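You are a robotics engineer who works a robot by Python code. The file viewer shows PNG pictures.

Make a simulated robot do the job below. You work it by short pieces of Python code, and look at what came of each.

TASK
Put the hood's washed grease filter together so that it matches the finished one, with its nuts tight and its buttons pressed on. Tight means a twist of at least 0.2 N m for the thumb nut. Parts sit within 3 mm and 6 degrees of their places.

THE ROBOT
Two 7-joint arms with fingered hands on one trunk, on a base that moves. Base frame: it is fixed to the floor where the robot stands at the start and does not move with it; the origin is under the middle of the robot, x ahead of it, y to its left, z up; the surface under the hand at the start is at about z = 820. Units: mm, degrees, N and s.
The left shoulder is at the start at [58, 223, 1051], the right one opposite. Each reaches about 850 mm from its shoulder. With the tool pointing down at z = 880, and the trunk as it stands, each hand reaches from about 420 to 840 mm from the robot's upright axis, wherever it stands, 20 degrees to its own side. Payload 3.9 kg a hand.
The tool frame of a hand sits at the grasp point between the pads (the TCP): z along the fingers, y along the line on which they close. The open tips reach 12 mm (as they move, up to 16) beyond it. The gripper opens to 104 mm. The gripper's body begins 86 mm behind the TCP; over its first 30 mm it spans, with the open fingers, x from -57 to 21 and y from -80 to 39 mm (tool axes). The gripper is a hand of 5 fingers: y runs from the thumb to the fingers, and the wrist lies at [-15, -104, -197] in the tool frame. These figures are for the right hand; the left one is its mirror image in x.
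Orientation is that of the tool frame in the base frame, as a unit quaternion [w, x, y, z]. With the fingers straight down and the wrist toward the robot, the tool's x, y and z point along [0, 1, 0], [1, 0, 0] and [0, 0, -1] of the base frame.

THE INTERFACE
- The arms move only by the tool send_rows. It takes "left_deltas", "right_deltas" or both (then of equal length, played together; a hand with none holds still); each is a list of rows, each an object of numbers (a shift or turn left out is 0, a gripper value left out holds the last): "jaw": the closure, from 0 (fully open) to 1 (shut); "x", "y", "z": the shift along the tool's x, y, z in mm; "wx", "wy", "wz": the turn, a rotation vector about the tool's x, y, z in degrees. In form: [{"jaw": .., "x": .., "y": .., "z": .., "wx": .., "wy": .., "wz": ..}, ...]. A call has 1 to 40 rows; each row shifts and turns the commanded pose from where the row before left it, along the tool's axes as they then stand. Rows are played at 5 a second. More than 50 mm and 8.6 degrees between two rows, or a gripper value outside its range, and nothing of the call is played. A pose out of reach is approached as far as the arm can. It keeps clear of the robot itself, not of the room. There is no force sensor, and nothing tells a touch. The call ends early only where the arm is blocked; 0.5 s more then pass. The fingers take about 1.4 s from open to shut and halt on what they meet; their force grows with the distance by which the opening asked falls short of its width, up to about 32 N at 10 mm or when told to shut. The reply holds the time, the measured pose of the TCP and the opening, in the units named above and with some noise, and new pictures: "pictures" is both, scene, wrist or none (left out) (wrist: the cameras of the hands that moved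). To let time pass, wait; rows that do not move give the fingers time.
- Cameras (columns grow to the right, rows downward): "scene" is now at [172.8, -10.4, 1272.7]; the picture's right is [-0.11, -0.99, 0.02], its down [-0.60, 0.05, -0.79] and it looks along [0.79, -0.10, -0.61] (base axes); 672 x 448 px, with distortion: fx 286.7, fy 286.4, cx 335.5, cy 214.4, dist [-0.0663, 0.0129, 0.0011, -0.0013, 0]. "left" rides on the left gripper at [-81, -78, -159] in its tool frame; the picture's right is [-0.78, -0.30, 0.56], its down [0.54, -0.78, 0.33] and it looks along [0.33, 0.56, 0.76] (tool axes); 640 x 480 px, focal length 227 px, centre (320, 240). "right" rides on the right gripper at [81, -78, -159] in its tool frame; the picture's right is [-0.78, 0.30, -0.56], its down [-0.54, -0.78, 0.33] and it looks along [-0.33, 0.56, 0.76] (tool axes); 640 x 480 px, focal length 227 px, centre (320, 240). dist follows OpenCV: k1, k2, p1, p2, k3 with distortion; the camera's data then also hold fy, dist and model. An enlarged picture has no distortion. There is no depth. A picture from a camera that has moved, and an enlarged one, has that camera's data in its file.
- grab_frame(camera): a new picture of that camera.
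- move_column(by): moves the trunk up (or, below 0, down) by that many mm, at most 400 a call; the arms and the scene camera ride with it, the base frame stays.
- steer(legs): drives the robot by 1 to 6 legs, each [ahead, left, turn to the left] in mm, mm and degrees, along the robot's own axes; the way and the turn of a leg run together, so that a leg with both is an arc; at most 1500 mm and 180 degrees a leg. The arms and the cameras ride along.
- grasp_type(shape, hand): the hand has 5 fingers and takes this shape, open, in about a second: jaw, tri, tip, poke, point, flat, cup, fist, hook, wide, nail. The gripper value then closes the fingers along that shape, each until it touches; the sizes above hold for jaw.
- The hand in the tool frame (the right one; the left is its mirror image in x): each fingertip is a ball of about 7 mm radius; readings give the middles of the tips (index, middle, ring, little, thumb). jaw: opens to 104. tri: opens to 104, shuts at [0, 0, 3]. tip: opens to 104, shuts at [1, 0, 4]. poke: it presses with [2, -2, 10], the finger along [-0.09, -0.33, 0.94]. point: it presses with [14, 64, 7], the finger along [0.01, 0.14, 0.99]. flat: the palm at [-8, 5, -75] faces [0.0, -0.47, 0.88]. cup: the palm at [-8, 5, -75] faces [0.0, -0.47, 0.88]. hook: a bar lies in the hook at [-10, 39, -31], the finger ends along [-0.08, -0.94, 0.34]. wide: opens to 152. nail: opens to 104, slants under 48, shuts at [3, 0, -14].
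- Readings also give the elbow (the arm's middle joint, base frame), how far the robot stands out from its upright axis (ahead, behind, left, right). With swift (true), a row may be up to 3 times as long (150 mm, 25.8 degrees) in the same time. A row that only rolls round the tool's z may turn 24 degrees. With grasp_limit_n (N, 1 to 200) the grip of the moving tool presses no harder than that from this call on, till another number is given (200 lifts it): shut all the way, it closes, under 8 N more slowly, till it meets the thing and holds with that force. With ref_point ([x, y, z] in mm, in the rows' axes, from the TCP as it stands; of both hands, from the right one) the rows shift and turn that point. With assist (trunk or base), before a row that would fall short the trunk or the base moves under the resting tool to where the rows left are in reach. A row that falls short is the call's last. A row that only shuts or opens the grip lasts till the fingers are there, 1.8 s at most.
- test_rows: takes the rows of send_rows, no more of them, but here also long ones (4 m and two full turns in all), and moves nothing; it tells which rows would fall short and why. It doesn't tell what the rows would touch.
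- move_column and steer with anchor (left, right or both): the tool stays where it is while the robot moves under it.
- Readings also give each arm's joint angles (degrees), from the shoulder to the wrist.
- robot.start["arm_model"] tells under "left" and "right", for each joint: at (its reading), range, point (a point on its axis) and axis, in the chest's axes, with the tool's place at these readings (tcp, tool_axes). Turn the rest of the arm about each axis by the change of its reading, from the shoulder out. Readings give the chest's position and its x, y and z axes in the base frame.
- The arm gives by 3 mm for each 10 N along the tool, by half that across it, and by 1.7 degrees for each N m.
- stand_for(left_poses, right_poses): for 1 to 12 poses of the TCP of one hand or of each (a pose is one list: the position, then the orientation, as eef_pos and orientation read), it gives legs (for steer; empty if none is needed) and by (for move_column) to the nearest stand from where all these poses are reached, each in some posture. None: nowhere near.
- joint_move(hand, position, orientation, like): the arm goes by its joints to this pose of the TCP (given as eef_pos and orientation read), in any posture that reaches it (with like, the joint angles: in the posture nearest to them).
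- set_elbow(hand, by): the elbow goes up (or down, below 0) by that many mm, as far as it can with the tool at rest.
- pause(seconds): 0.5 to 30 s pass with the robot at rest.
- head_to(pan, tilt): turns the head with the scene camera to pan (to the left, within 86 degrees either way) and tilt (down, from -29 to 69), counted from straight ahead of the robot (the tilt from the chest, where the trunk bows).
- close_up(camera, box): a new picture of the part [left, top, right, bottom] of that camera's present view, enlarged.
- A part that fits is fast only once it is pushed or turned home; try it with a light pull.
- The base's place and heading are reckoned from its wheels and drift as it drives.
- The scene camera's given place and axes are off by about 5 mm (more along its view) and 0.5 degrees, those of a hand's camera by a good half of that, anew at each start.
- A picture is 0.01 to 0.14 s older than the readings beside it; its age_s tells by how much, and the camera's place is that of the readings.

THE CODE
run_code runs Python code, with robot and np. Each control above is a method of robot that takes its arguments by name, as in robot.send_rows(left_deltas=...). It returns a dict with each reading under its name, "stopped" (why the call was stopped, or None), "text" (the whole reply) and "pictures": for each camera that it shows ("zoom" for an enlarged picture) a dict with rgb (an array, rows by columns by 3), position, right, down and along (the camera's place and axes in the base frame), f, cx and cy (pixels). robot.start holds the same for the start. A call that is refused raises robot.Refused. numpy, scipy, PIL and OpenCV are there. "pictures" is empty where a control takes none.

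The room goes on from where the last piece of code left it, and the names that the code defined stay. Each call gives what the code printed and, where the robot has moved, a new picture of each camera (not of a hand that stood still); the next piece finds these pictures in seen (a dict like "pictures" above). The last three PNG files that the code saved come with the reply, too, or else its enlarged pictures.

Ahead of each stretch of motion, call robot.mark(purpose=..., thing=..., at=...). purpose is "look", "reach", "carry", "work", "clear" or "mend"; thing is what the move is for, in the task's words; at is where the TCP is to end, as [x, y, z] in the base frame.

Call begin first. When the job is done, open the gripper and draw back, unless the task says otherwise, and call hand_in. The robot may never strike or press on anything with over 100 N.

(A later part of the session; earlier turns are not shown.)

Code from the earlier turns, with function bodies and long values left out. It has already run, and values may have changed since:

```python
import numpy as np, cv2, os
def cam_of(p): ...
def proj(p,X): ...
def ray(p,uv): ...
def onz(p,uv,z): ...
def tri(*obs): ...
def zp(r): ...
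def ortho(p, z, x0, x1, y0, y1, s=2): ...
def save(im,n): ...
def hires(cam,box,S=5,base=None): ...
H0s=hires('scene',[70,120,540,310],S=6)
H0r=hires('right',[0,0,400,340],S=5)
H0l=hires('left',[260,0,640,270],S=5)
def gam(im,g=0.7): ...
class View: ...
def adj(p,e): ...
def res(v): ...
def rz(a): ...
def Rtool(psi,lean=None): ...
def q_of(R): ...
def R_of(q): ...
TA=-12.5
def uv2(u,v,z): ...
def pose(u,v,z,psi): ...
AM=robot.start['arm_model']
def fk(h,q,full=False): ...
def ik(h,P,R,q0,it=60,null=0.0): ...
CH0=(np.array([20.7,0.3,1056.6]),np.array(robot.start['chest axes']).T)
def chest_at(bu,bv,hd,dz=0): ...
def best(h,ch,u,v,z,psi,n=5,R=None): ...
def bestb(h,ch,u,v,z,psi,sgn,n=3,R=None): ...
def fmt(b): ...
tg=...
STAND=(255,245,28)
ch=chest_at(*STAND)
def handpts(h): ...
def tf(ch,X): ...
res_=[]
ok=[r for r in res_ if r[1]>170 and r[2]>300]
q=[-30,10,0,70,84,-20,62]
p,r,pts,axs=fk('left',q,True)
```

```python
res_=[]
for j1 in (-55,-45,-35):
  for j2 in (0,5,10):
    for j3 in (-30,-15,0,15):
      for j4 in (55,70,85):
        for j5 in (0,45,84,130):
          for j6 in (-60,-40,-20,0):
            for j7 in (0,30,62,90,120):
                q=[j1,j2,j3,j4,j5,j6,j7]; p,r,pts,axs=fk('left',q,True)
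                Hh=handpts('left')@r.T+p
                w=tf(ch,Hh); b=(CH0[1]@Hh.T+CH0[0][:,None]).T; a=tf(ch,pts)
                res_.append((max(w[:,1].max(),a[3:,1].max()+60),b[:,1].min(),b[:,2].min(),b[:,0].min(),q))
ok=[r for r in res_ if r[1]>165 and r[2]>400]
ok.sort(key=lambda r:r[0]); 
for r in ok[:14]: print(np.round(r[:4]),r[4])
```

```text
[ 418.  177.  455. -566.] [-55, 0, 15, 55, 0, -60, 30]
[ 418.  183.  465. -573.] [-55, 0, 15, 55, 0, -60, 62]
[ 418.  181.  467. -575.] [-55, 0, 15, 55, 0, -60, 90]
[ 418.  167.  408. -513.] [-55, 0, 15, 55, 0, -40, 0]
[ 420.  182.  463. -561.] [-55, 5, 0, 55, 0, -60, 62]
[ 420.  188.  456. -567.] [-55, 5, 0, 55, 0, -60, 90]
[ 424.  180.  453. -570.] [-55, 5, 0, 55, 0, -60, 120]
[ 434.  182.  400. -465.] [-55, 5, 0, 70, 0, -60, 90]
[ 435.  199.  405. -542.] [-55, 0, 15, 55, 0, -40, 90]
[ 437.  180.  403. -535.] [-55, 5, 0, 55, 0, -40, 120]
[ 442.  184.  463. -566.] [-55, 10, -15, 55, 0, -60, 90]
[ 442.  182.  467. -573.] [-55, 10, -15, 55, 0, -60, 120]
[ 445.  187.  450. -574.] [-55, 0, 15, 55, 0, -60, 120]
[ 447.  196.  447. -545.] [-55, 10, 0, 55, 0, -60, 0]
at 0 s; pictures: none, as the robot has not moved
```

```python
ok=[r for r in res_ if r[1]>165 and r[2]>390 and r[3]>-380]
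ok.sort(key=lambda r:r[0]); 
for r in ok[:10]: print(np.round(r[:4]),r[4])
def trace(h,ch,q0,q1,n=11):
    p0=tf(ch,fk(h,q0)[0])[0];p1=tf(ch,fk(h,q1)[0])[0]
    for s in np.linspace(0,1,n):
        q=np.array(q0)*(1-s)+np.array(q1)*s; p,r,pts,axs=fk(h,q,True); w=tf(ch,handpts(h)@r.T+p); P=tf(ch,p)[0]
        d=(p1-p0)/np.linalg.norm(p1-p0)
        print(round(s,1),'tcp',P.round(),'dev',round(np.linalg.norm(np.cross(P-p0,d))),'hand',w.min(0).round(),w.max(0).round(),'elbow',tf(ch,pts[3])[0].round())
chS=chest_at(0,0,12.5)
trace('left',chS,AM['left']['at'],ok[0][4])
print()
trace('right',ch,AM['right']['at'],bestb('right',ch,703,305,960,90,-1)[1])
```

```text
[ 518.  166.  404. -245.] [-55, 5, 15, 70, 130, -60, 90]
[ 541.  198.  410. -270.] [-55, 10, 15, 70, 130, -60, 120]
[ 558.  202.  392. -288.] [-55, 10, 15, 55, 130, -60, 0]
[ 559.  228.  397. -357.] [-55, 0, 15, 85, 0, -60, 120]
[ 560.  170.  418. -197.] [-55, 5, 15, 70, 130, -60, 30]
[ 561.  196.  404. -232.] [-55, 10, 15, 70, 130, -60, 90]
[ 565.  166.  398. -177.] [-55, 0, 15, 85, 130, -40, 90]
[ 565.  273.  390. -346.] [-55, 5, 15, 85, 0, -60, 90]
[ 566.  166.  392. -141.] [-45, 5, 15, 70, 130, -60, 90]
[ 571.  166.  394. -193.] [-55, 10, 15, 85, 84, -60, 0]
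0.0 tcp [ 382.  281. 1123.] dev 0 hand [ 293.  155. 1112.] [ 459.  354. 1307.] elbow [ 188.  493. 1131.]
0.1 tcp [ 402.  237. 1053.] dev 72 hand [ 325.  161. 1010.] [ 506.  335. 1277.] elbow [ 218.  483. 1061.]
0.2 tcp [409. 196. 990.] dev 129 hand [331. 168. 918.] [ 534.  315. 1225.] elbow [225. 467. 982.]
0.3 tcp [407. 164. 935.] dev 173 hand [327. 128. 845.] [ 541.  308. 1144.] elbow [207. 446. 903.]
0.4 tcp [403. 144. 881.] dev 206 hand [321. 103. 787.] [ 536.  313. 1030.] elbow [165. 418. 832.]
0.5 tcp [394. 140. 820.] dev 231 hand [314.  95. 688.] [521. 344. 905.] elbow [102. 385. 777.]
0.6 tcp [371. 150. 746.] dev 247 hand [293.  89. 602.] [456. 375. 809.] elbow [ 23. 348. 745.]
0.7 tcp [321. 172. 656.] dev 248 hand [203.  91. 514.] [353. 397. 728.] elbow [-63. 310. 740.]
0.8 tcp [226. 198. 564.] dev 220 hand [ 86. 106. 443.] [251. 400. 649.] elbow [-148.  271.  765.]
0.9 tcp [ 81. 222. 491.] dev 142 hand [-94. 128. 416.] [ 95. 383. 579.] elbow [-223.  234.  818.]
1.0 tcp [-112.  242.  467.] dev 0 hand [-320.  126.  404.] [-78. 359. 592.] elbow [-278.  201.  893.]

0.0 tcp [ 774.  355. 1121.] dev 0 hand [ 633.  272. 1110.] [ 866.  424. 1305.] elbow [ 731.   66. 1122.]
0.1 tcp [ 698.  409. 1117.] dev 91 hand [ 612.  292. 1073.] [ 832.  475. 1341.] elbow [ 733.   51. 1112.]
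0.2 tcp [ 617.  435. 1155.] dev 179 hand [ 560.  303. 1080.] [ 774.  506. 1371.] elbow [ 733.   36. 1102.]
0.3 tcp [ 569.  436. 1228.] dev 242 hand [ 523.  303. 1140.] [ 739.  510. 1373.] elbow [ 732.   22. 1093.]
0.4 tcp [ 579.  428. 1308.] dev 258 hand [ 531.  295. 1159.] [ 786.  503. 1368.] elbow [ 730.    7. 1084.]
0.5 tcp [ 644.  424. 1356.] dev 215 hand [ 561.  287. 1206.] [ 821.  497. 1400.] elbow [ 728.   -8. 1075.]
0.6 tcp [ 733.  426. 1343.] dev 128 hand [ 602.  276. 1149.] [ 825.  497. 1400.] elbow [ 724.  -22. 1068.]
0.7 tcp [ 805.  427. 1266.] dev 42 hand [ 651.  259. 1095.] [ 861.  497. 1333.] elbow [ 719.  -37. 1060.]
0.8 tcp [ 826.  414. 1150.] dev 56 hand [ 657.  238. 1061.] [ 889.  485. 1265.] elbow [ 714.  -51. 1054.]
0.9 tcp [ 786.  374. 1035.] dev 60 hand [614. 217. 994.] [ 852.  448. 1190.] elbow [ 707.  -66. 1048.]
1.0 tcp [703. 305. 960.] dev 0 hand [597. 202. 949.] [ 761.  379. 1144.] elbow [ 700.  -80. 1043.]
at 0 s; pictures: none, as the robot has not moved
```

```python
qLm=[5,18,-12,128,95,-95,72]; qLf=[-60,7,15,82,130,-70,90]
trace('left',chS,AM['left']['at'],qLm,6); trace('left',chS,qLm,qLf,6)
p,r,pts,axs=fk('left',qLf,True); w=tf(ch,handpts('left')@r.T+p); print('at stand',w.min(0).round(),w.max(0).round(),tf(ch,pts)[:,1].round()); b=(CH0[1]@(handpts('left')@r.T+p).T+CH0[0][:,None]).T; print(b.min(0).round(),b.max(0).round())
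qRf=bestb('right',ch,715,270,1000,90,-1)[1]; print(qRf.round())
qRm=[92,45,-50,92,-15,25,-65]
trace('right',chS,AM['right']['at'],qRm,6); trace('right',chS,qRm,qRf,6)
```

```text
0.0 tcp [ 382.  281. 1123.] dev 0 hand [ 293.  155. 1112.] [ 459.  354. 1307.] elbow [ 188.  493. 1131.]
0.2 tcp [ 383.  222. 1019.] dev 56 hand [310. 139. 981.] [ 487.  305. 1239.] elbow [ 223.  478. 1038.]
0.4 tcp [351. 165. 937.] dev 72 hand [283. 127. 871.] [ 478.  277. 1173.] elbow [219. 453. 934.]
0.6 tcp [302. 116. 883.] dev 59 hand [234.  68. 798.] [ 444.  255. 1105.] elbow [172. 418. 837.]
0.8 tcp [251.  81. 855.] dev 31 hand [178.  27. 762.] [ 394.  234. 1030.] elbow [ 89. 374. 767.]
1.0 tcp [207.  62. 842.] dev 0 hand [128.   8. 724.] [353. 248. 959.] elbow [-18. 324. 737.]
0.0 tcp [207.  62. 842.] dev 0 hand [128.   8. 724.] [353. 248. 959.] elbow [-18. 324. 737.]
0.2 tcp [214.  78. 805.] dev 31 hand [137.  25. 657.] [341. 286. 871.] elbow [-85. 299. 744.]
0.4 tcp [205. 106. 745.] dev 66 hand [116.  36. 602.] [276. 329. 804.] elbow [-150.  274.  766.]
0.6 tcp [162. 144. 670.] dev 86 hand [ 36.  59. 532.] [189. 359. 747.] elbow [-208.  250.  804.]
0.8 tcp [ 72. 186. 595.] dev 71 hand [-72.  93. 487.] [ 94. 372. 681.] elbow [-256.  229.  856.]
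1.0 tcp [-68. 227. 546.] dev 0 hand [-261.  130.  486.] [-49. 366. 643.] elbow [-292.  210.  919.]
at stand [-92. 319. 486.] [168. 541. 643.] [408. 469. 437. 369. 396. 467. 453.]
[-185.  142.  486.] [  8. 412. 643.]
[ 99.  63. -60. 117. 107. -79.  -4.]
0.0 tcp [ 529.  -33. 1121.] dev 0 hand [ 406. -104. 1110.] [ 614.   59. 1305.] elbow [ 411. -300. 1122.]
0.2 tcp [ 495.   32. 1114.] dev 74 hand [ 413.  -88. 1066.] [ 615.   82. 1340.] elbow [ 410. -314. 1102.]
0.4 tcp [ 458.   76. 1152.] dev 130 hand [ 396.  -74. 1074.] [ 592.  131. 1365.] elbow [ 408. -327. 1083.]
0.6 tcp [ 451.   86. 1224.] dev 144 hand [ 377.  -96. 1128.] [ 592.  145. 1360.] elbow [ 403. -341. 1064.]
0.8 tcp [ 494.   60. 1297.] dev 99 hand [ 417. -138. 1144.] [ 641.  123. 1356.] elbow [ 397. -355. 1047.]
1.0 tcp [ 580.    5. 1333.] dev 0 hand [ 509. -178. 1185.] [ 674.   82. 1374.] elbow [ 389. -368. 1031.]
0.0 tcp [ 580.    5. 1333.] dev 0 hand [ 509. -178. 1185.] [ 674.   82. 1374.] elbow [ 389. -368. 1031.]
0.2 tcp [ 631.  -38. 1342.] dev 66 hand [ 501. -172. 1140.] [ 667.   38. 1393.] elbow [ 379. -386. 1038.]
0.4 tcp [ 671.  -59. 1281.] dev 119 hand [ 519. -166. 1100.] [ 702.   19. 1352.] elbow [ 367. -403. 1045.]
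0.6 tcp [ 660.  -62. 1175.] dev 136 hand [ 453. -164. 1081.] [ 691.   17. 1290.] elbow [ 354. -419. 1050.]
0.8 tcp [ 580.  -67. 1067.] dev 97 hand [ 370. -171. 1026.] [ 646.   11. 1223.] elbow [ 340. -434. 1055.]
1.0 tcp [ 450.  -99. 1000.] dev 0 hand [ 320. -183.  989.] [ 526.  -21. 1184.] elbow [ 325. -449. 1059.]
at 0 s; pictures: none, as the robot has not moved
```

```python
LAST=dict(robot.start)
def chest_now(r=None):
    r=r or LAST; return np.array(r['chest position']),np.array(r['chest axes']).T
def upd(r):
    for k,v in r.items():
        if k!='pictures': LAST[k]=v
    return r
def jpose(h,q):
    c=chest_now(); p,r=fk(h,q); U,_,Vt=np.linalg.svd(c[1]@r); return c[1]@p+c[0],U@Vt
def jmove(h,q):
    P,R=jpose(h,q); r=robot.joint_move(hand=h,position=[float(x) for x in P],orientation=[float(x) for x in q_of(R)],like=[float(x) for x in q]); upd(r); return r
qLm=[5,20,2,118,100,-90,75]
trace('left',chS,AM['left']['at'],qLm,4); trace('left',chS,qLm,qLf,4)
robot.mark(purpose='clear',thing='idle left arm, out of the way of the wall',at=[float(x) for x in jpose('left',qLf)[0]])
try:
    r=jmove('left',qLm); print(r['text'])
    r=jmove('left',qLf); print(r['text'])
except robot.Refused as e: print('refused',e)
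```

```text
0.0 tcp [ 382.  281. 1123.] dev 0 hand [ 293.  155. 1112.] [ 459.  354. 1307.] elbow [ 188.  493. 1131.]
0.3 tcp [380. 190. 989.] dev 49 hand [307. 157. 928.] [ 497.  303. 1224.] elbow [222. 466. 970.]
0.7 tcp [338. 138. 906.] dev 48 hand [259.  96. 815.] [ 472.  291. 1099.] elbow [144. 413. 815.]
1.0 tcp [290. 146. 835.] dev 0 hand [203. 107. 705.] [387. 356. 932.] elbow [-20. 339. 742.]
0.0 tcp [290. 146. 835.] dev 0 hand [203. 107. 705.] [387. 356. 932.] elbow [-20. 339. 742.]
0.3 tcp [248. 171. 735.] dev 52 hand [143.  99. 596.] [298. 403. 795.] elbow [-130.  293.  759.]
0.7 tcp [137. 203. 620.] dev 72 hand [ -3. 112. 498.] [162. 406. 705.] elbow [-226.  248.  821.]
1.0 tcp [-68. 227. 546.] dev 0 hand [-261.  130.  486.] [-49. 366. 643.] elbow [-292.  210.  919.]
t: 4.5
left_eef_pos: [314.5, 79.7, 835.8]
left_orientation: [-0.093, -0.318, -0.492, 0.805]
left_finger_gap: 103.9
left_shape: jaw
left_fingertips: [[-6.6, 58.4, 2.1], [10.7, 59.3, 4.5], [28.2, 60.3, -0.2], [43.5, 56.6, -19.5], [-0.3, -58.8, 2.1]]
left_joint angles: [17.1, 56.3, -32.6, 118.6, 127.4, -52.5, 58.4]
left_elbow: [98.8, 489.8, 863.6]
right_eef_pos: [512.1, -145.5, 1120.5]
right_orientation: [0.0, 0.707, 0.707, -0.001]
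right_finger_gap: 103.7
right_shape: jaw
right_fingertips: [[6.1, 57.9, 3.3], [-10.8, 58.5, 4.1], [-27.5, 59.2, 0.3], [-42.6, 56.7, -19.1], [0.2, -59.1, 2.6]]
right_joint angles: [111.6, 31.7, -54.0, 98.1, -109.5, 113.6, -124.5]
right_elbow: [337.5, -382.3, 1122.6]
trunk travel left (down, up): [-175.0, 216.0]
robot x, y, heading: [-1.1, 3.4, -0.1]
stands out: [588.0, 424.0, 571.0, 459.0]
chest position: [20.1, 0.6, 1056.8]
chest axes: [[0.9858, -0.0001, -0.1679], [0.0, 1.0, -0.0005], [0.1679, 0.0005, 0.9858]]
head pan, tilt: [-6.5, 27.7]
t: 8.4
left_eef_pos: [-17.3, 236.4, 546.4]
left_orientation: [-0.117, 0.692, -0.266, 0.661]
left_finger_gap: 103.9
left_shape: jaw
left_fingertips: [[-6.6, 58.4, 2.1], [10.7, 59.3, 4.5], [28.2, 60.3, -0.2], [43.5, 56.6, -19.5], [-0.3, -58.8, 2.1]]
left_joint angles: [-59.4, 7.1, 14.9, 81.1, 129.7, -70.2, 90.1]
left_elbow: [-239.2, 270.6, 919.5]
right_eef_pos: [509.2, -146.6, 1119.7]
right_orientation: [0.0, 0.707, 0.707, 0.0]
right_finger_gap: 103.7
right_shape: jaw
right_fingertips: [[6.1, 57.9, 3.3], [-10.8, 58.5, 4.1], [-27.5, 59.2, 0.3], [-42.6, 56.7, -19.1], [0.2, -59.1, 2.6]]
right_joint angles: [110.5, 32.0, -54.4, 98.5, -109.8, 112.9, -124.4]
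right_elbow: [337.9, -382.0, 1124.9]
trunk travel left (down, up): [-175.0, 216.0]
robot x, y, heading: [-1.1, 3.4, -0.1]
stands out: [586.0, 424.0, 415.0, 461.0]
chest position: [16.0, 0.0, 1060.8]
chest axes: [[0.9874, 0.0, -0.1585], [0.0, 1.0, 0.0], [0.1585, 0.0, 0.9874]]
head pan, tilt: [-6.5, 27.7]
at 8 s; pictures: scene, left
```

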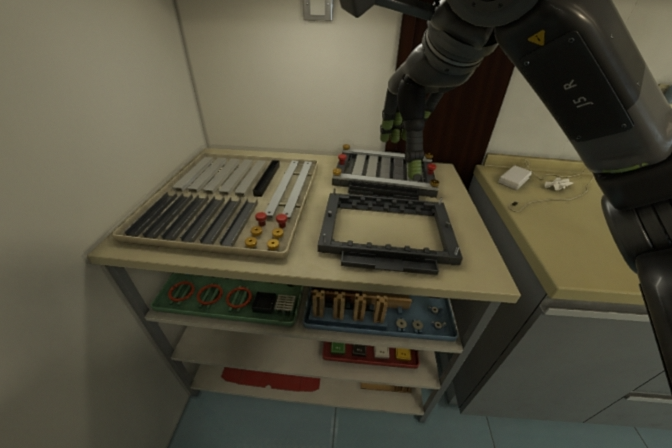

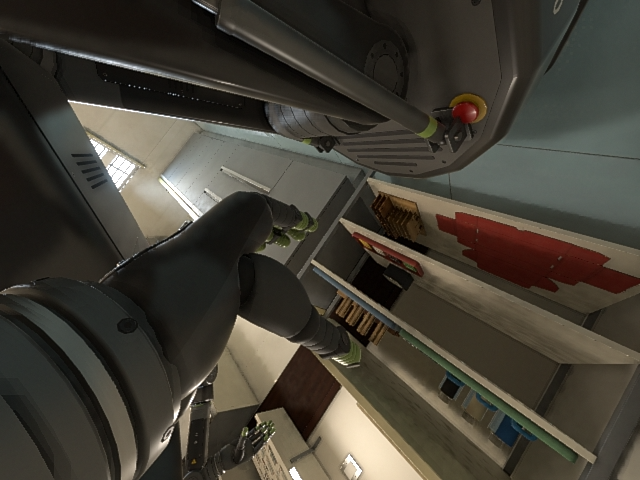

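```python
pl=seen['left']; print('left cam',pl['position'])
c=np.array(pl['position']); print('left cam at stand',np.array([255,245,0])+rz(28)@c)
CH0=chest_now(); ch=chest_at(*STAND)
qRf=bestb('right',ch,715,285,1000,90,-1)[1]; print(qRf.round(),jpose('right',qRf)[0])
robot.mark(purpose='reach',thing='first lower channel (dark baffle)',at=[float(x) for x in uv2(715,285,1000)])
try:
    r=jmove('right',qRf); print(r['text'])
except robot.Refused as e: print('refused',e)
```

```text
left cam [-156.   372.1  534.1]
left cam at stand [-57.430193   500.30723551 534.1       ]
[ 99.  61. -61. 116. 105. -78.  -4.] [ 424.96788303 -180.63901517  999.99507459]
t: 14.3
left_eef_pos: [-17.4, 236.7, 546.2]
left_orientation: [-0.117, 0.692, -0.266, 0.661]
left_finger_gap: 103.9
left_shape: jaw
left_fingertips: [[-6.6, 58.4, 2.1], [10.7, 59.3, 4.5], [28.2, 60.3, -0.2], [43.5, 56.6, -19.5], [-0.3, -58.8, 2.1]]
left_joint angles: [-59.4, 7.1, 15.0, 81.2, 129.7, -70.2, 90.2]
left_elbow: [-237.7, 271.5, 917.6]
right_eef_pos: [424.5, -180.2, 1000.3]
right_orientation: [0.0, 0.241, 0.971, -0.001]
right_finger_gap: 103.7
right_shape: jaw
right_fingertips: [[6.1, 57.9, 3.3], [-10.8, 58.5, 4.1], [-27.5, 59.2, 0.3], [-42.6, 56.7, -19.1], [0.2, -59.1, 2.6]]
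right_joint angles: [97.1, 59.9, -58.9, 115.9, 104.8, -79.7, -3.1]
right_elbow: [233.9, -500.4, 1057.7]
trunk travel left (down, up): [-180.0, 212.0]
robot x, y, heading: [-1.1, 3.4, -0.1]
stands out: [500.0, 424.0, 416.0, 575.0]
chest position: [16.1, -0.8, 1061.9]
chest axes: [[0.9873, 0.0001, -0.1588], [0.0, 1.0, 0.0006], [0.1588, -0.0006, 0.9873]]
head pan, tilt: [-6.5, 27.7]
at 14 s; pictures: scene, right
```

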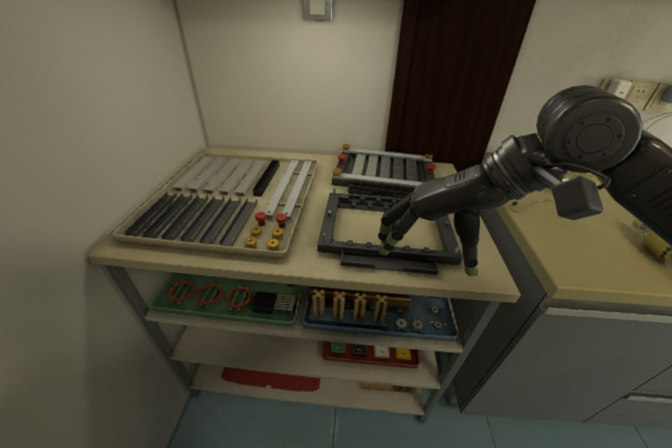

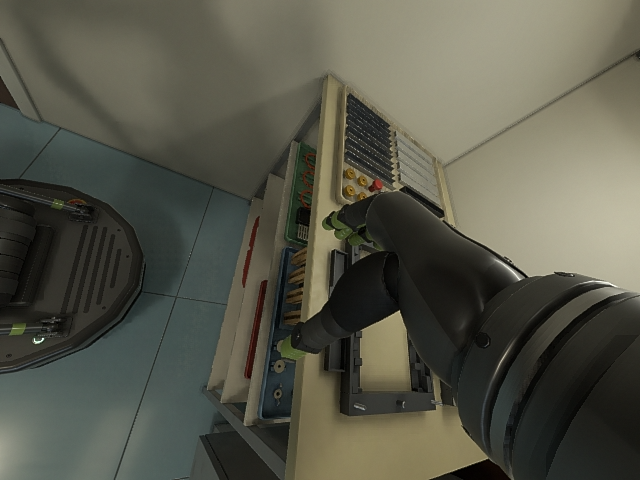

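```python
pr=seen['right']
print('wall foot',[ (rz(-TA)@onz(pr,uv,0)).round() for uv in [(42,121),(100,145),(200,181),(247,199),(0,70),(30,122)]])
print('legs',[ (rz(-TA)@onz(pr,uv,0)).round() for uv in [(213,418),(225,395)]])
for z in (100,200,250): print(z,[np.round(np.linalg.norm(onz(pr,uv,z)[:2]-[-1.1,3.4])) for uv in [(70,186),(112,202),(134,230),(146,262),(142,290),(122,322),(75,355),(20,372)]])
H1s=hires('scene',[200,130,480,290],S=6); H1r=hires('right',[300,70,470,430],S=5)
H1r['tcp']=(np.array(LAST['right_eef_pos']),R_of(LAST['right_orientation']))
Vr=View(H1s,847,(1010,-290),420,360,3,-17); Vr.show('ref.png',0.6)
a=zp(robot.close_up(camera='scene',box=[325,135,445,205]))
save(gam(cv2.resize(a['rgb'],None,fx=2,fy=2,interpolation=cv2.INTER_CUBIC),0.6),'ref2.png')
```

```text
wall foot [array([-291.,  604.,    0.]), array([-107.,  599.,    0.]), array([296., 620.,   0.]), array([548., 626.,   0.]), array([-476.,  753.,    0.]), array([-313.,  579.,    0.])]
legs [array([ 647., -402.,    0.]), array([ 673., -326.,    0.])]
100 [np.float64(329.0), np.float64(317.0), np.float64(278.0), np.float64(266.0), np.float64(264.0), np.float64(268.0), np.float64(269.0), np.float64(267.0)]
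200 [np.float64(280.0), np.float64(282.0), np.float64(262.0), np.float64(267.0), np.float64(273.0), np.float64(279.0), np.float64(276.0), np.float64(266.0)]
250 [np.float64(257.0), np.float64(267.0), np.float64(257.0), np.float64(268.0), np.float64(277.0), np.float64(284.0), np.float64(280.0), np.float64(267.0)]
at 14 s; pictures: ref.png, ref2.png
```

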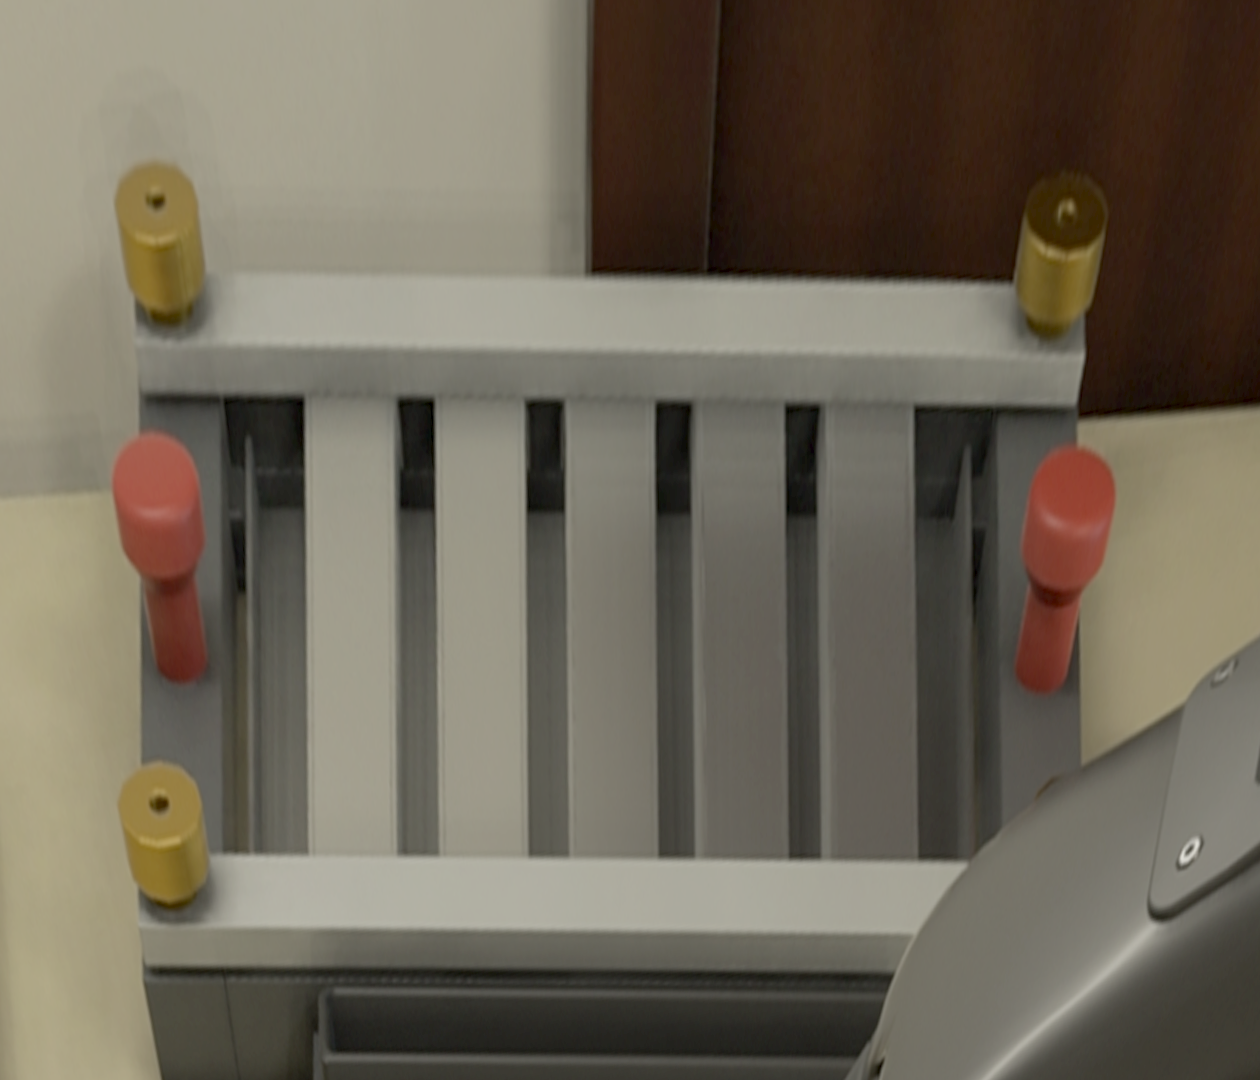

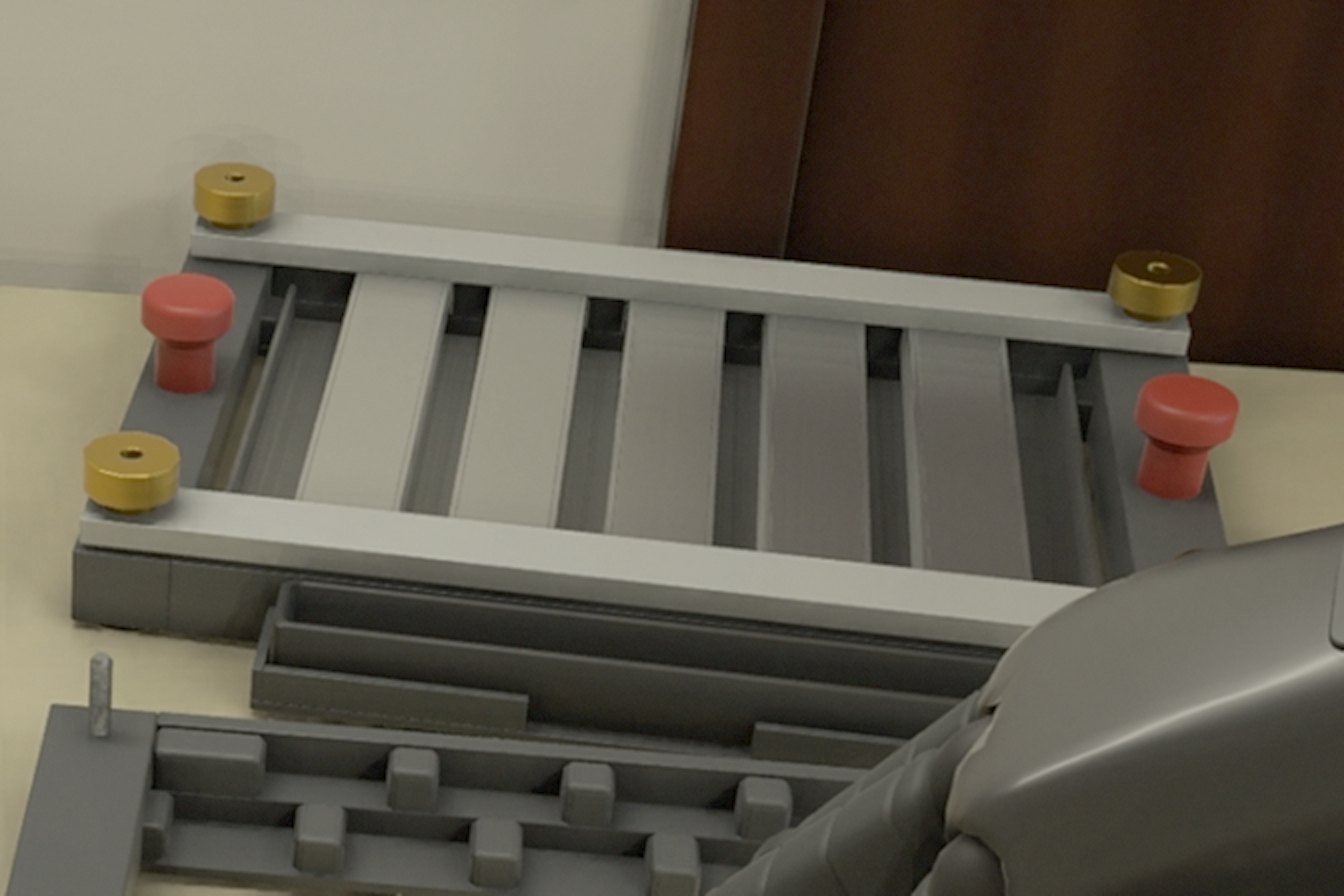

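```python
tgt=uv2(255,245,0)-np.array([-1.1,3.4,0]); l=rz(-15.5)@tgt; print(l)
robot.mark(purpose='reach',thing='first lower channel (dark baffle)',at=[float(x) for x in uv2(715,285,1000)])
r=upd(robot.steer(legs=[[0,0,15.6],[float(l[0]),float(l[1]),0]])); print(r['text'])
r=upd(robot.grasp_type(shape='tri',hand='right')); print(r['right_fingertips'],r['right_finger_gap'])
r=upd(robot.head_to(pan=-48,tilt=45)); print(r['text'])
```

```text
[340.32355208  93.03660599   0.        ]
t: 18.0
left_eef_pos: [224.3, 404.1, 545.5]
left_orientation: [-0.207, 0.723, -0.168, 0.638]
left_finger_gap: 103.9
left_shape: jaw
left_fingertips: [[-6.6, 58.4, 2.1], [10.7, 59.3, 4.5], [28.2, 60.3, -0.2], [43.5, 56.6, -19.5], [-0.3, -58.8, 2.1]]
left_joint angles: [-59.4, 7.1, 15.0, 81.2, 129.7, -70.1, 90.2]
left_elbow: [0.7, 376.6, 917.9]
right_eef_pos: [764.1, 125.2, 999.4]
right_orientation: [-0.001, 0.105, 0.994, -0.001]
right_finger_gap: 103.7
right_shape: jaw
right_fingertips: [[6.1, 57.9, 3.3], [-10.8, 58.5, 4.1], [-27.5, 59.2, 0.3], [-42.6, 56.7, -19.1], [0.2, -59.1, 2.6]]
right_joint angles: [97.0, 60.0, -59.0, 115.9, 104.8, -79.7, -3.2]
right_elbow: [665.1, -232.4, 1059.4]
trunk travel left (down, up): [-179.0, 212.0]
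robot x, y, heading: [301.8, 183.9, 15.8]
stands out: [500.0, 424.0, 416.0, 575.0]
chest position: [321.2, 187.0, 1060.6]
chest axes: [[0.9498, 0.2692, -0.1592], [-0.2726, 0.9621, 0.0005], [0.1533, 0.0429, 0.9872]]
head pan, tilt: [-6.5, 27.7]
[[8.4, 57.8, 3.0], [-9.1, 58.9, 4.9], [-24.8, -7.1, -50.9], [-37.1, -8.5, -55.9], [0.2, -59.1, 2.6]] 102.0
t: 20.4
left_eef_pos: [224.1, 404.0, 545.6]
left_orientation: [-0.207, 0.722, -0.168, 0.639]
left_finger_gap: 103.9
left_shape: jaw
left_fingertips: [[-6.6, 58.4, 2.1], [10.7, 59.3, 4.5], [28.2, 60.3, -0.2], [43.5, 56.6, -19.5], [-0.3, -58.8, 2.1]]
left_joint angles: [-59.4, 7.1, 15.0, 81.2, 129.7, -70.2, 90.2]
left_elbow: [0.7, 376.6, 917.9]
right_eef_pos: [763.9, 125.1, 999.4]
right_orientation: [0.0, 0.105, 0.994, -0.001]
right_finger_gap: 102.0
right_shape: tri
right_fingertips: [[8.4, 57.8, 3.0], [-9.1, 58.9, 4.9], [-25.1, -7.9, -55.8], [-36.5, -8.6, -62.0], [-0.1, -60.3, 2.4]]
right_joint angles: [96.9, 60.0, -59.0, 115.8, 104.8, -79.7, -3.2]
right_elbow: [665.1, -232.4, 1059.4]
trunk travel left (down, up): [-179.0, 212.0]
robot x, y, heading: [301.8, 183.9, 15.8]
stands out: [491.0, 424.0, 416.0, 575.0]
chest position: [320.8, 186.8, 1060.6]
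chest axes: [[0.9499, 0.2692, -0.1588], [-0.2725, 0.9621, 0.0006], [0.1529, 0.0427, 0.9873]]
head pan, tilt: [-48.0, 45.1]
at 20 s; pictures: scene, right, left
```

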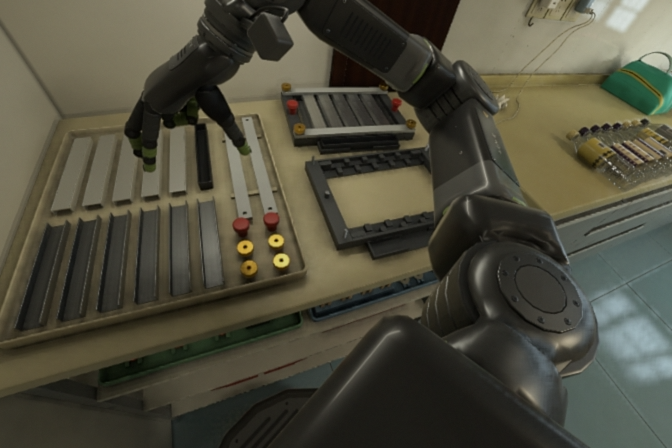

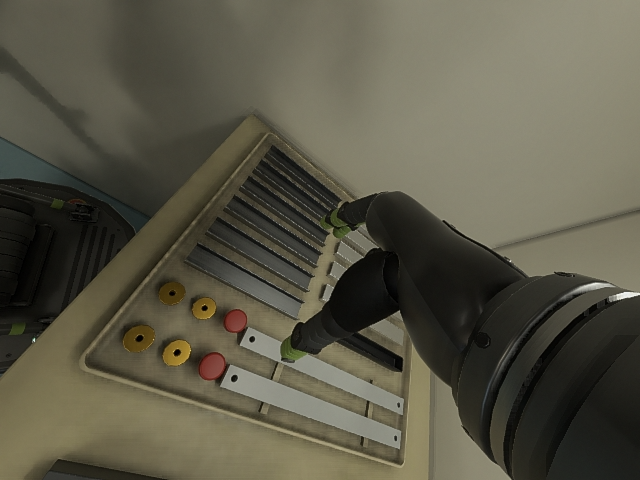

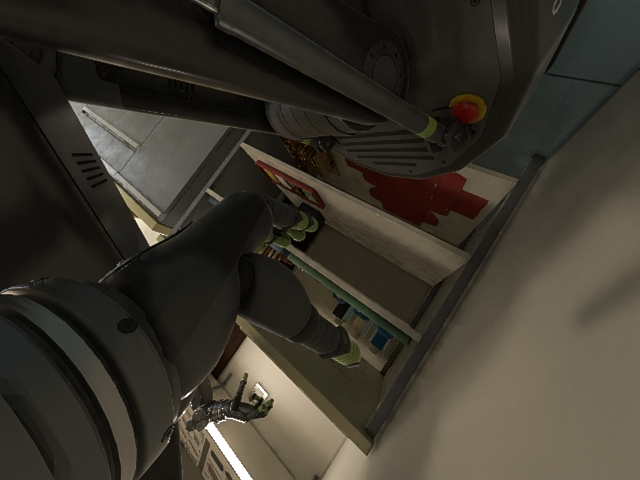

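```python
def tcp_now(): return np.array(LAST['right_eef_pos'],float),R_of(LAST['right_orientation'])
def shot(cam,box,S=5):
    p=hires(cam,box,S); p['tcp']=tcp_now(); p['tips']=np.array(LAST['right_fingertips']); p['ep']=EPOCH; return p
EPOCH=1
for p in (H0s,H0r,H0l,H1s,H1r): p['ep']=0
H2s=shot('scene',[0,70,450,340],5); H2r=shot('right',[70,120,420,475],4)
T2={}
for k,p in zip('sr',(H2s,H2r)):
    T2[k]=View(p,842,(905,185),470,520,2.6,-12.5); T2[k].show(f't_{k}.png',0.65)
V2=View(H2s,847,(700,-215),370,300,3.6,-12.5); V2.show('f_s.png',0.55)
```

```text
at 20 s; pictures: t_s.png, t_r.png, f_s.png
```

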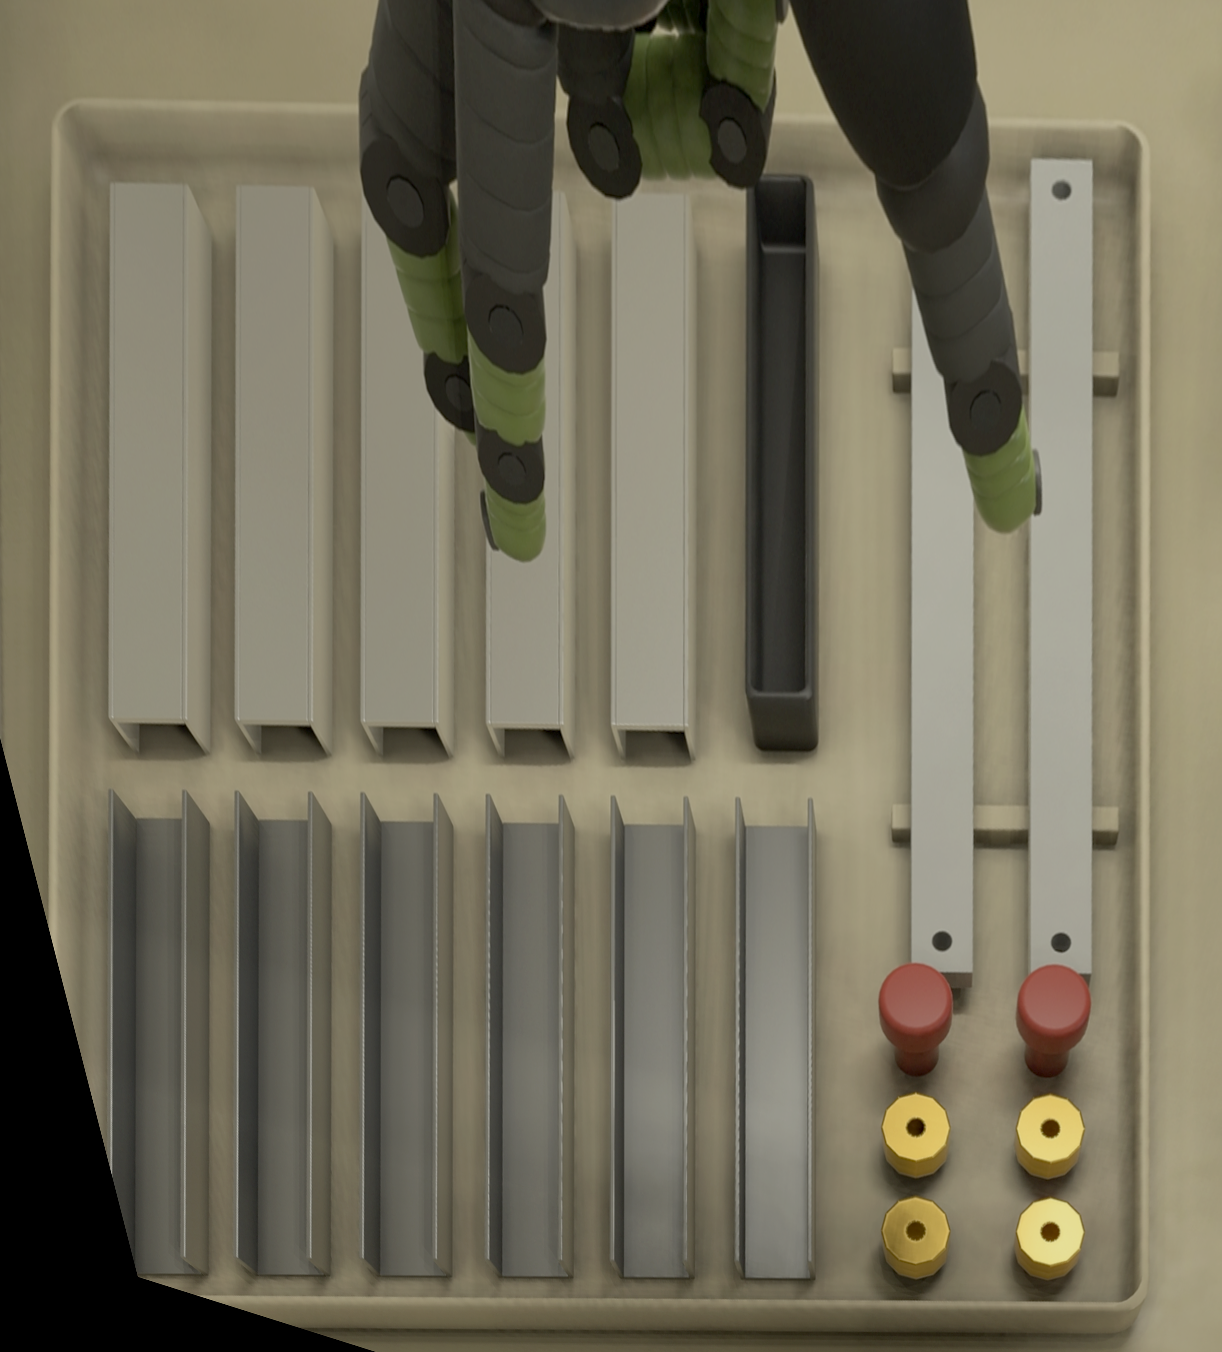

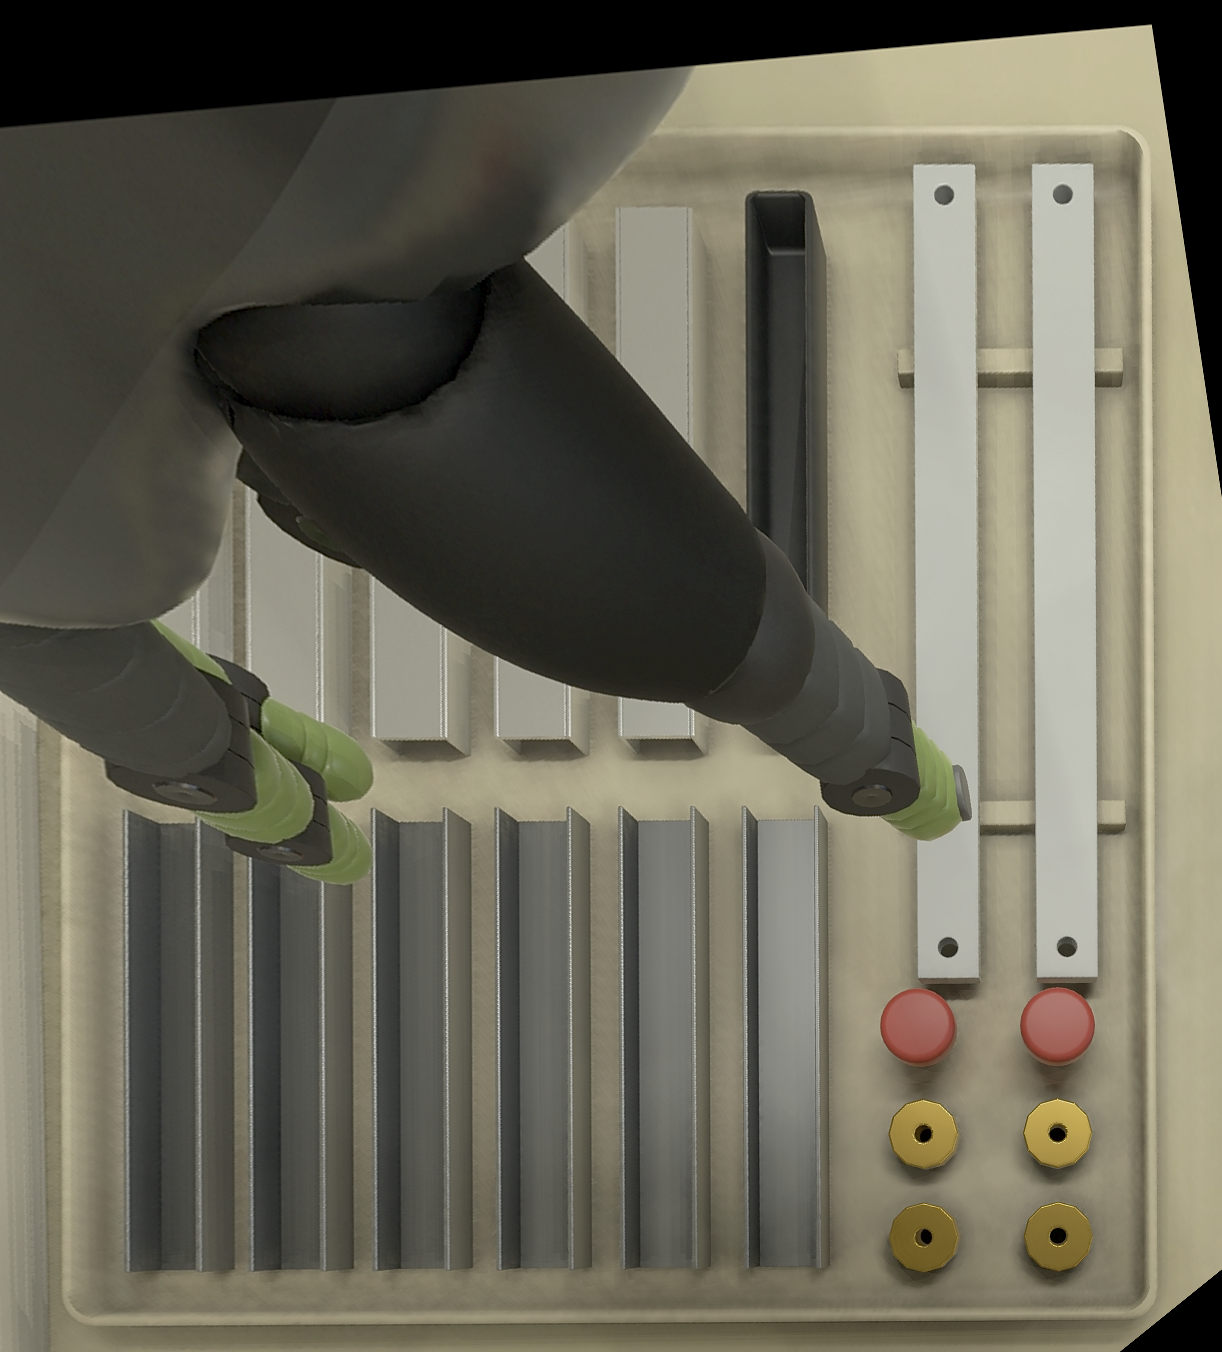

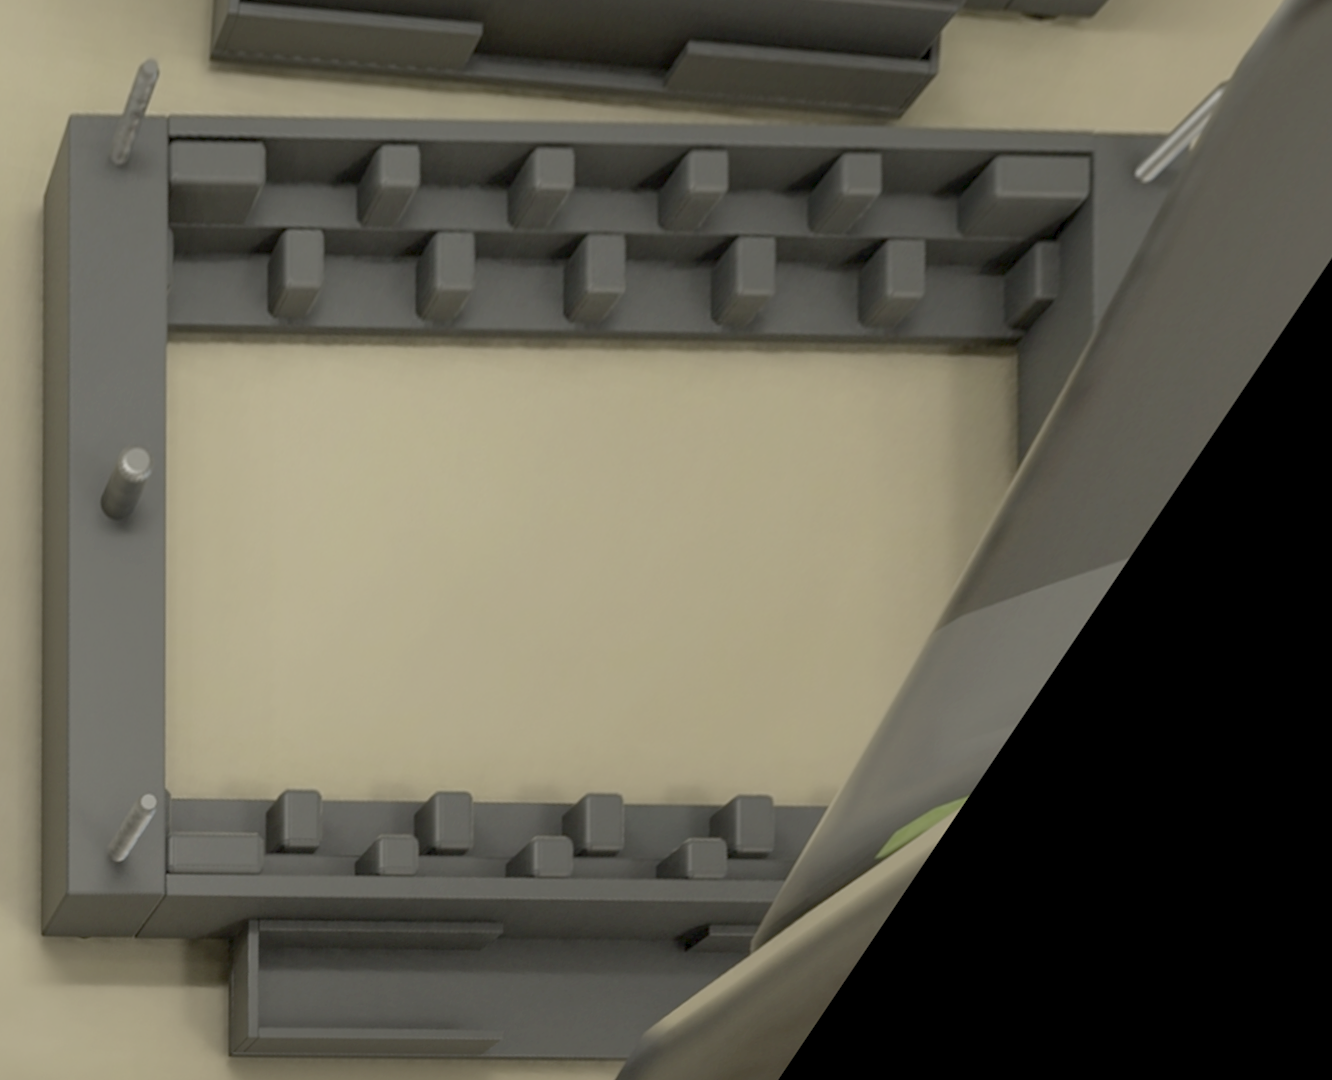

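```python
T1=View(H1r,843,(760,130),260,260,3,-12.5); V1=View(H1r,847,(700,-215),370,300,3,-12.5)
a=T1.show(None); b=V1.show(None,0.55)
im=np.zeros((max(a.shape[0],b.shape[0]),a.shape[1]+b.shape[1],3),np.uint8); im[:a.shape[0],:a.shape[1]]=a; im[:b.shape[0],a.shape[1]:]=b; save(im,'a.png'); print(a.shape)
def tipsW(p): 
    P,R=p['tcp']; return p['tips']@R.T+P
def look(p,X,span,n=400,g=0.65,up=(0,0,1)):
    """a virtual pinhole picture centred on X, span mm wide"""
    o=np.asarray(p['position']); d=np.asarray(X)-o; D=np.linalg.norm(d); d=d/D
    r=np.cross(d,up); r/=np.linalg.norm(r); dn=np.cross(d,r); f=n*D/span
    q=dict(position=o,right=r,down=dn,along=d,f=f,cx=n/2,cy=n/2)
    J,I=np.meshgrid(np.arange(n),np.arange(n)); P=o+100*(d+((J-n/2)/f)[...,None]*r+((I-n/2)/f)[...,None]*dn)
    uv=proj(p,P).astype(np.float32); q['rgb']=gam(cv2.remap(p['rgb'],uv[...,0],uv[...,1],cv2.INTER_CUBIC),g); q['src']=p
    return q
def circ(q,X,r,col=(255,0,255)):
    c=proj(q,X); D=np.linalg.norm(np.asarray(X)-q['position']); cv2.circle(q['rgb'],tuple((c*16).astype(int)),int(16*r*q['f']/D),col,1,cv2.LINE_AA,4)
rows=[]
for p in (H2s,H2r):
    W=tipsW(p); row=[]
    for i in (0,4):
        q=look(p,W[i],60,480)
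        for j in (0,1,4): circ(q,W[j],7)
        row.append(q['rgb'])
    rows.append(np.hstack(row))
save(np.vstack(rows),'b.png')
```

```text
(780, 780, 3)
at 20 s; pictures: a.png, b.png
```

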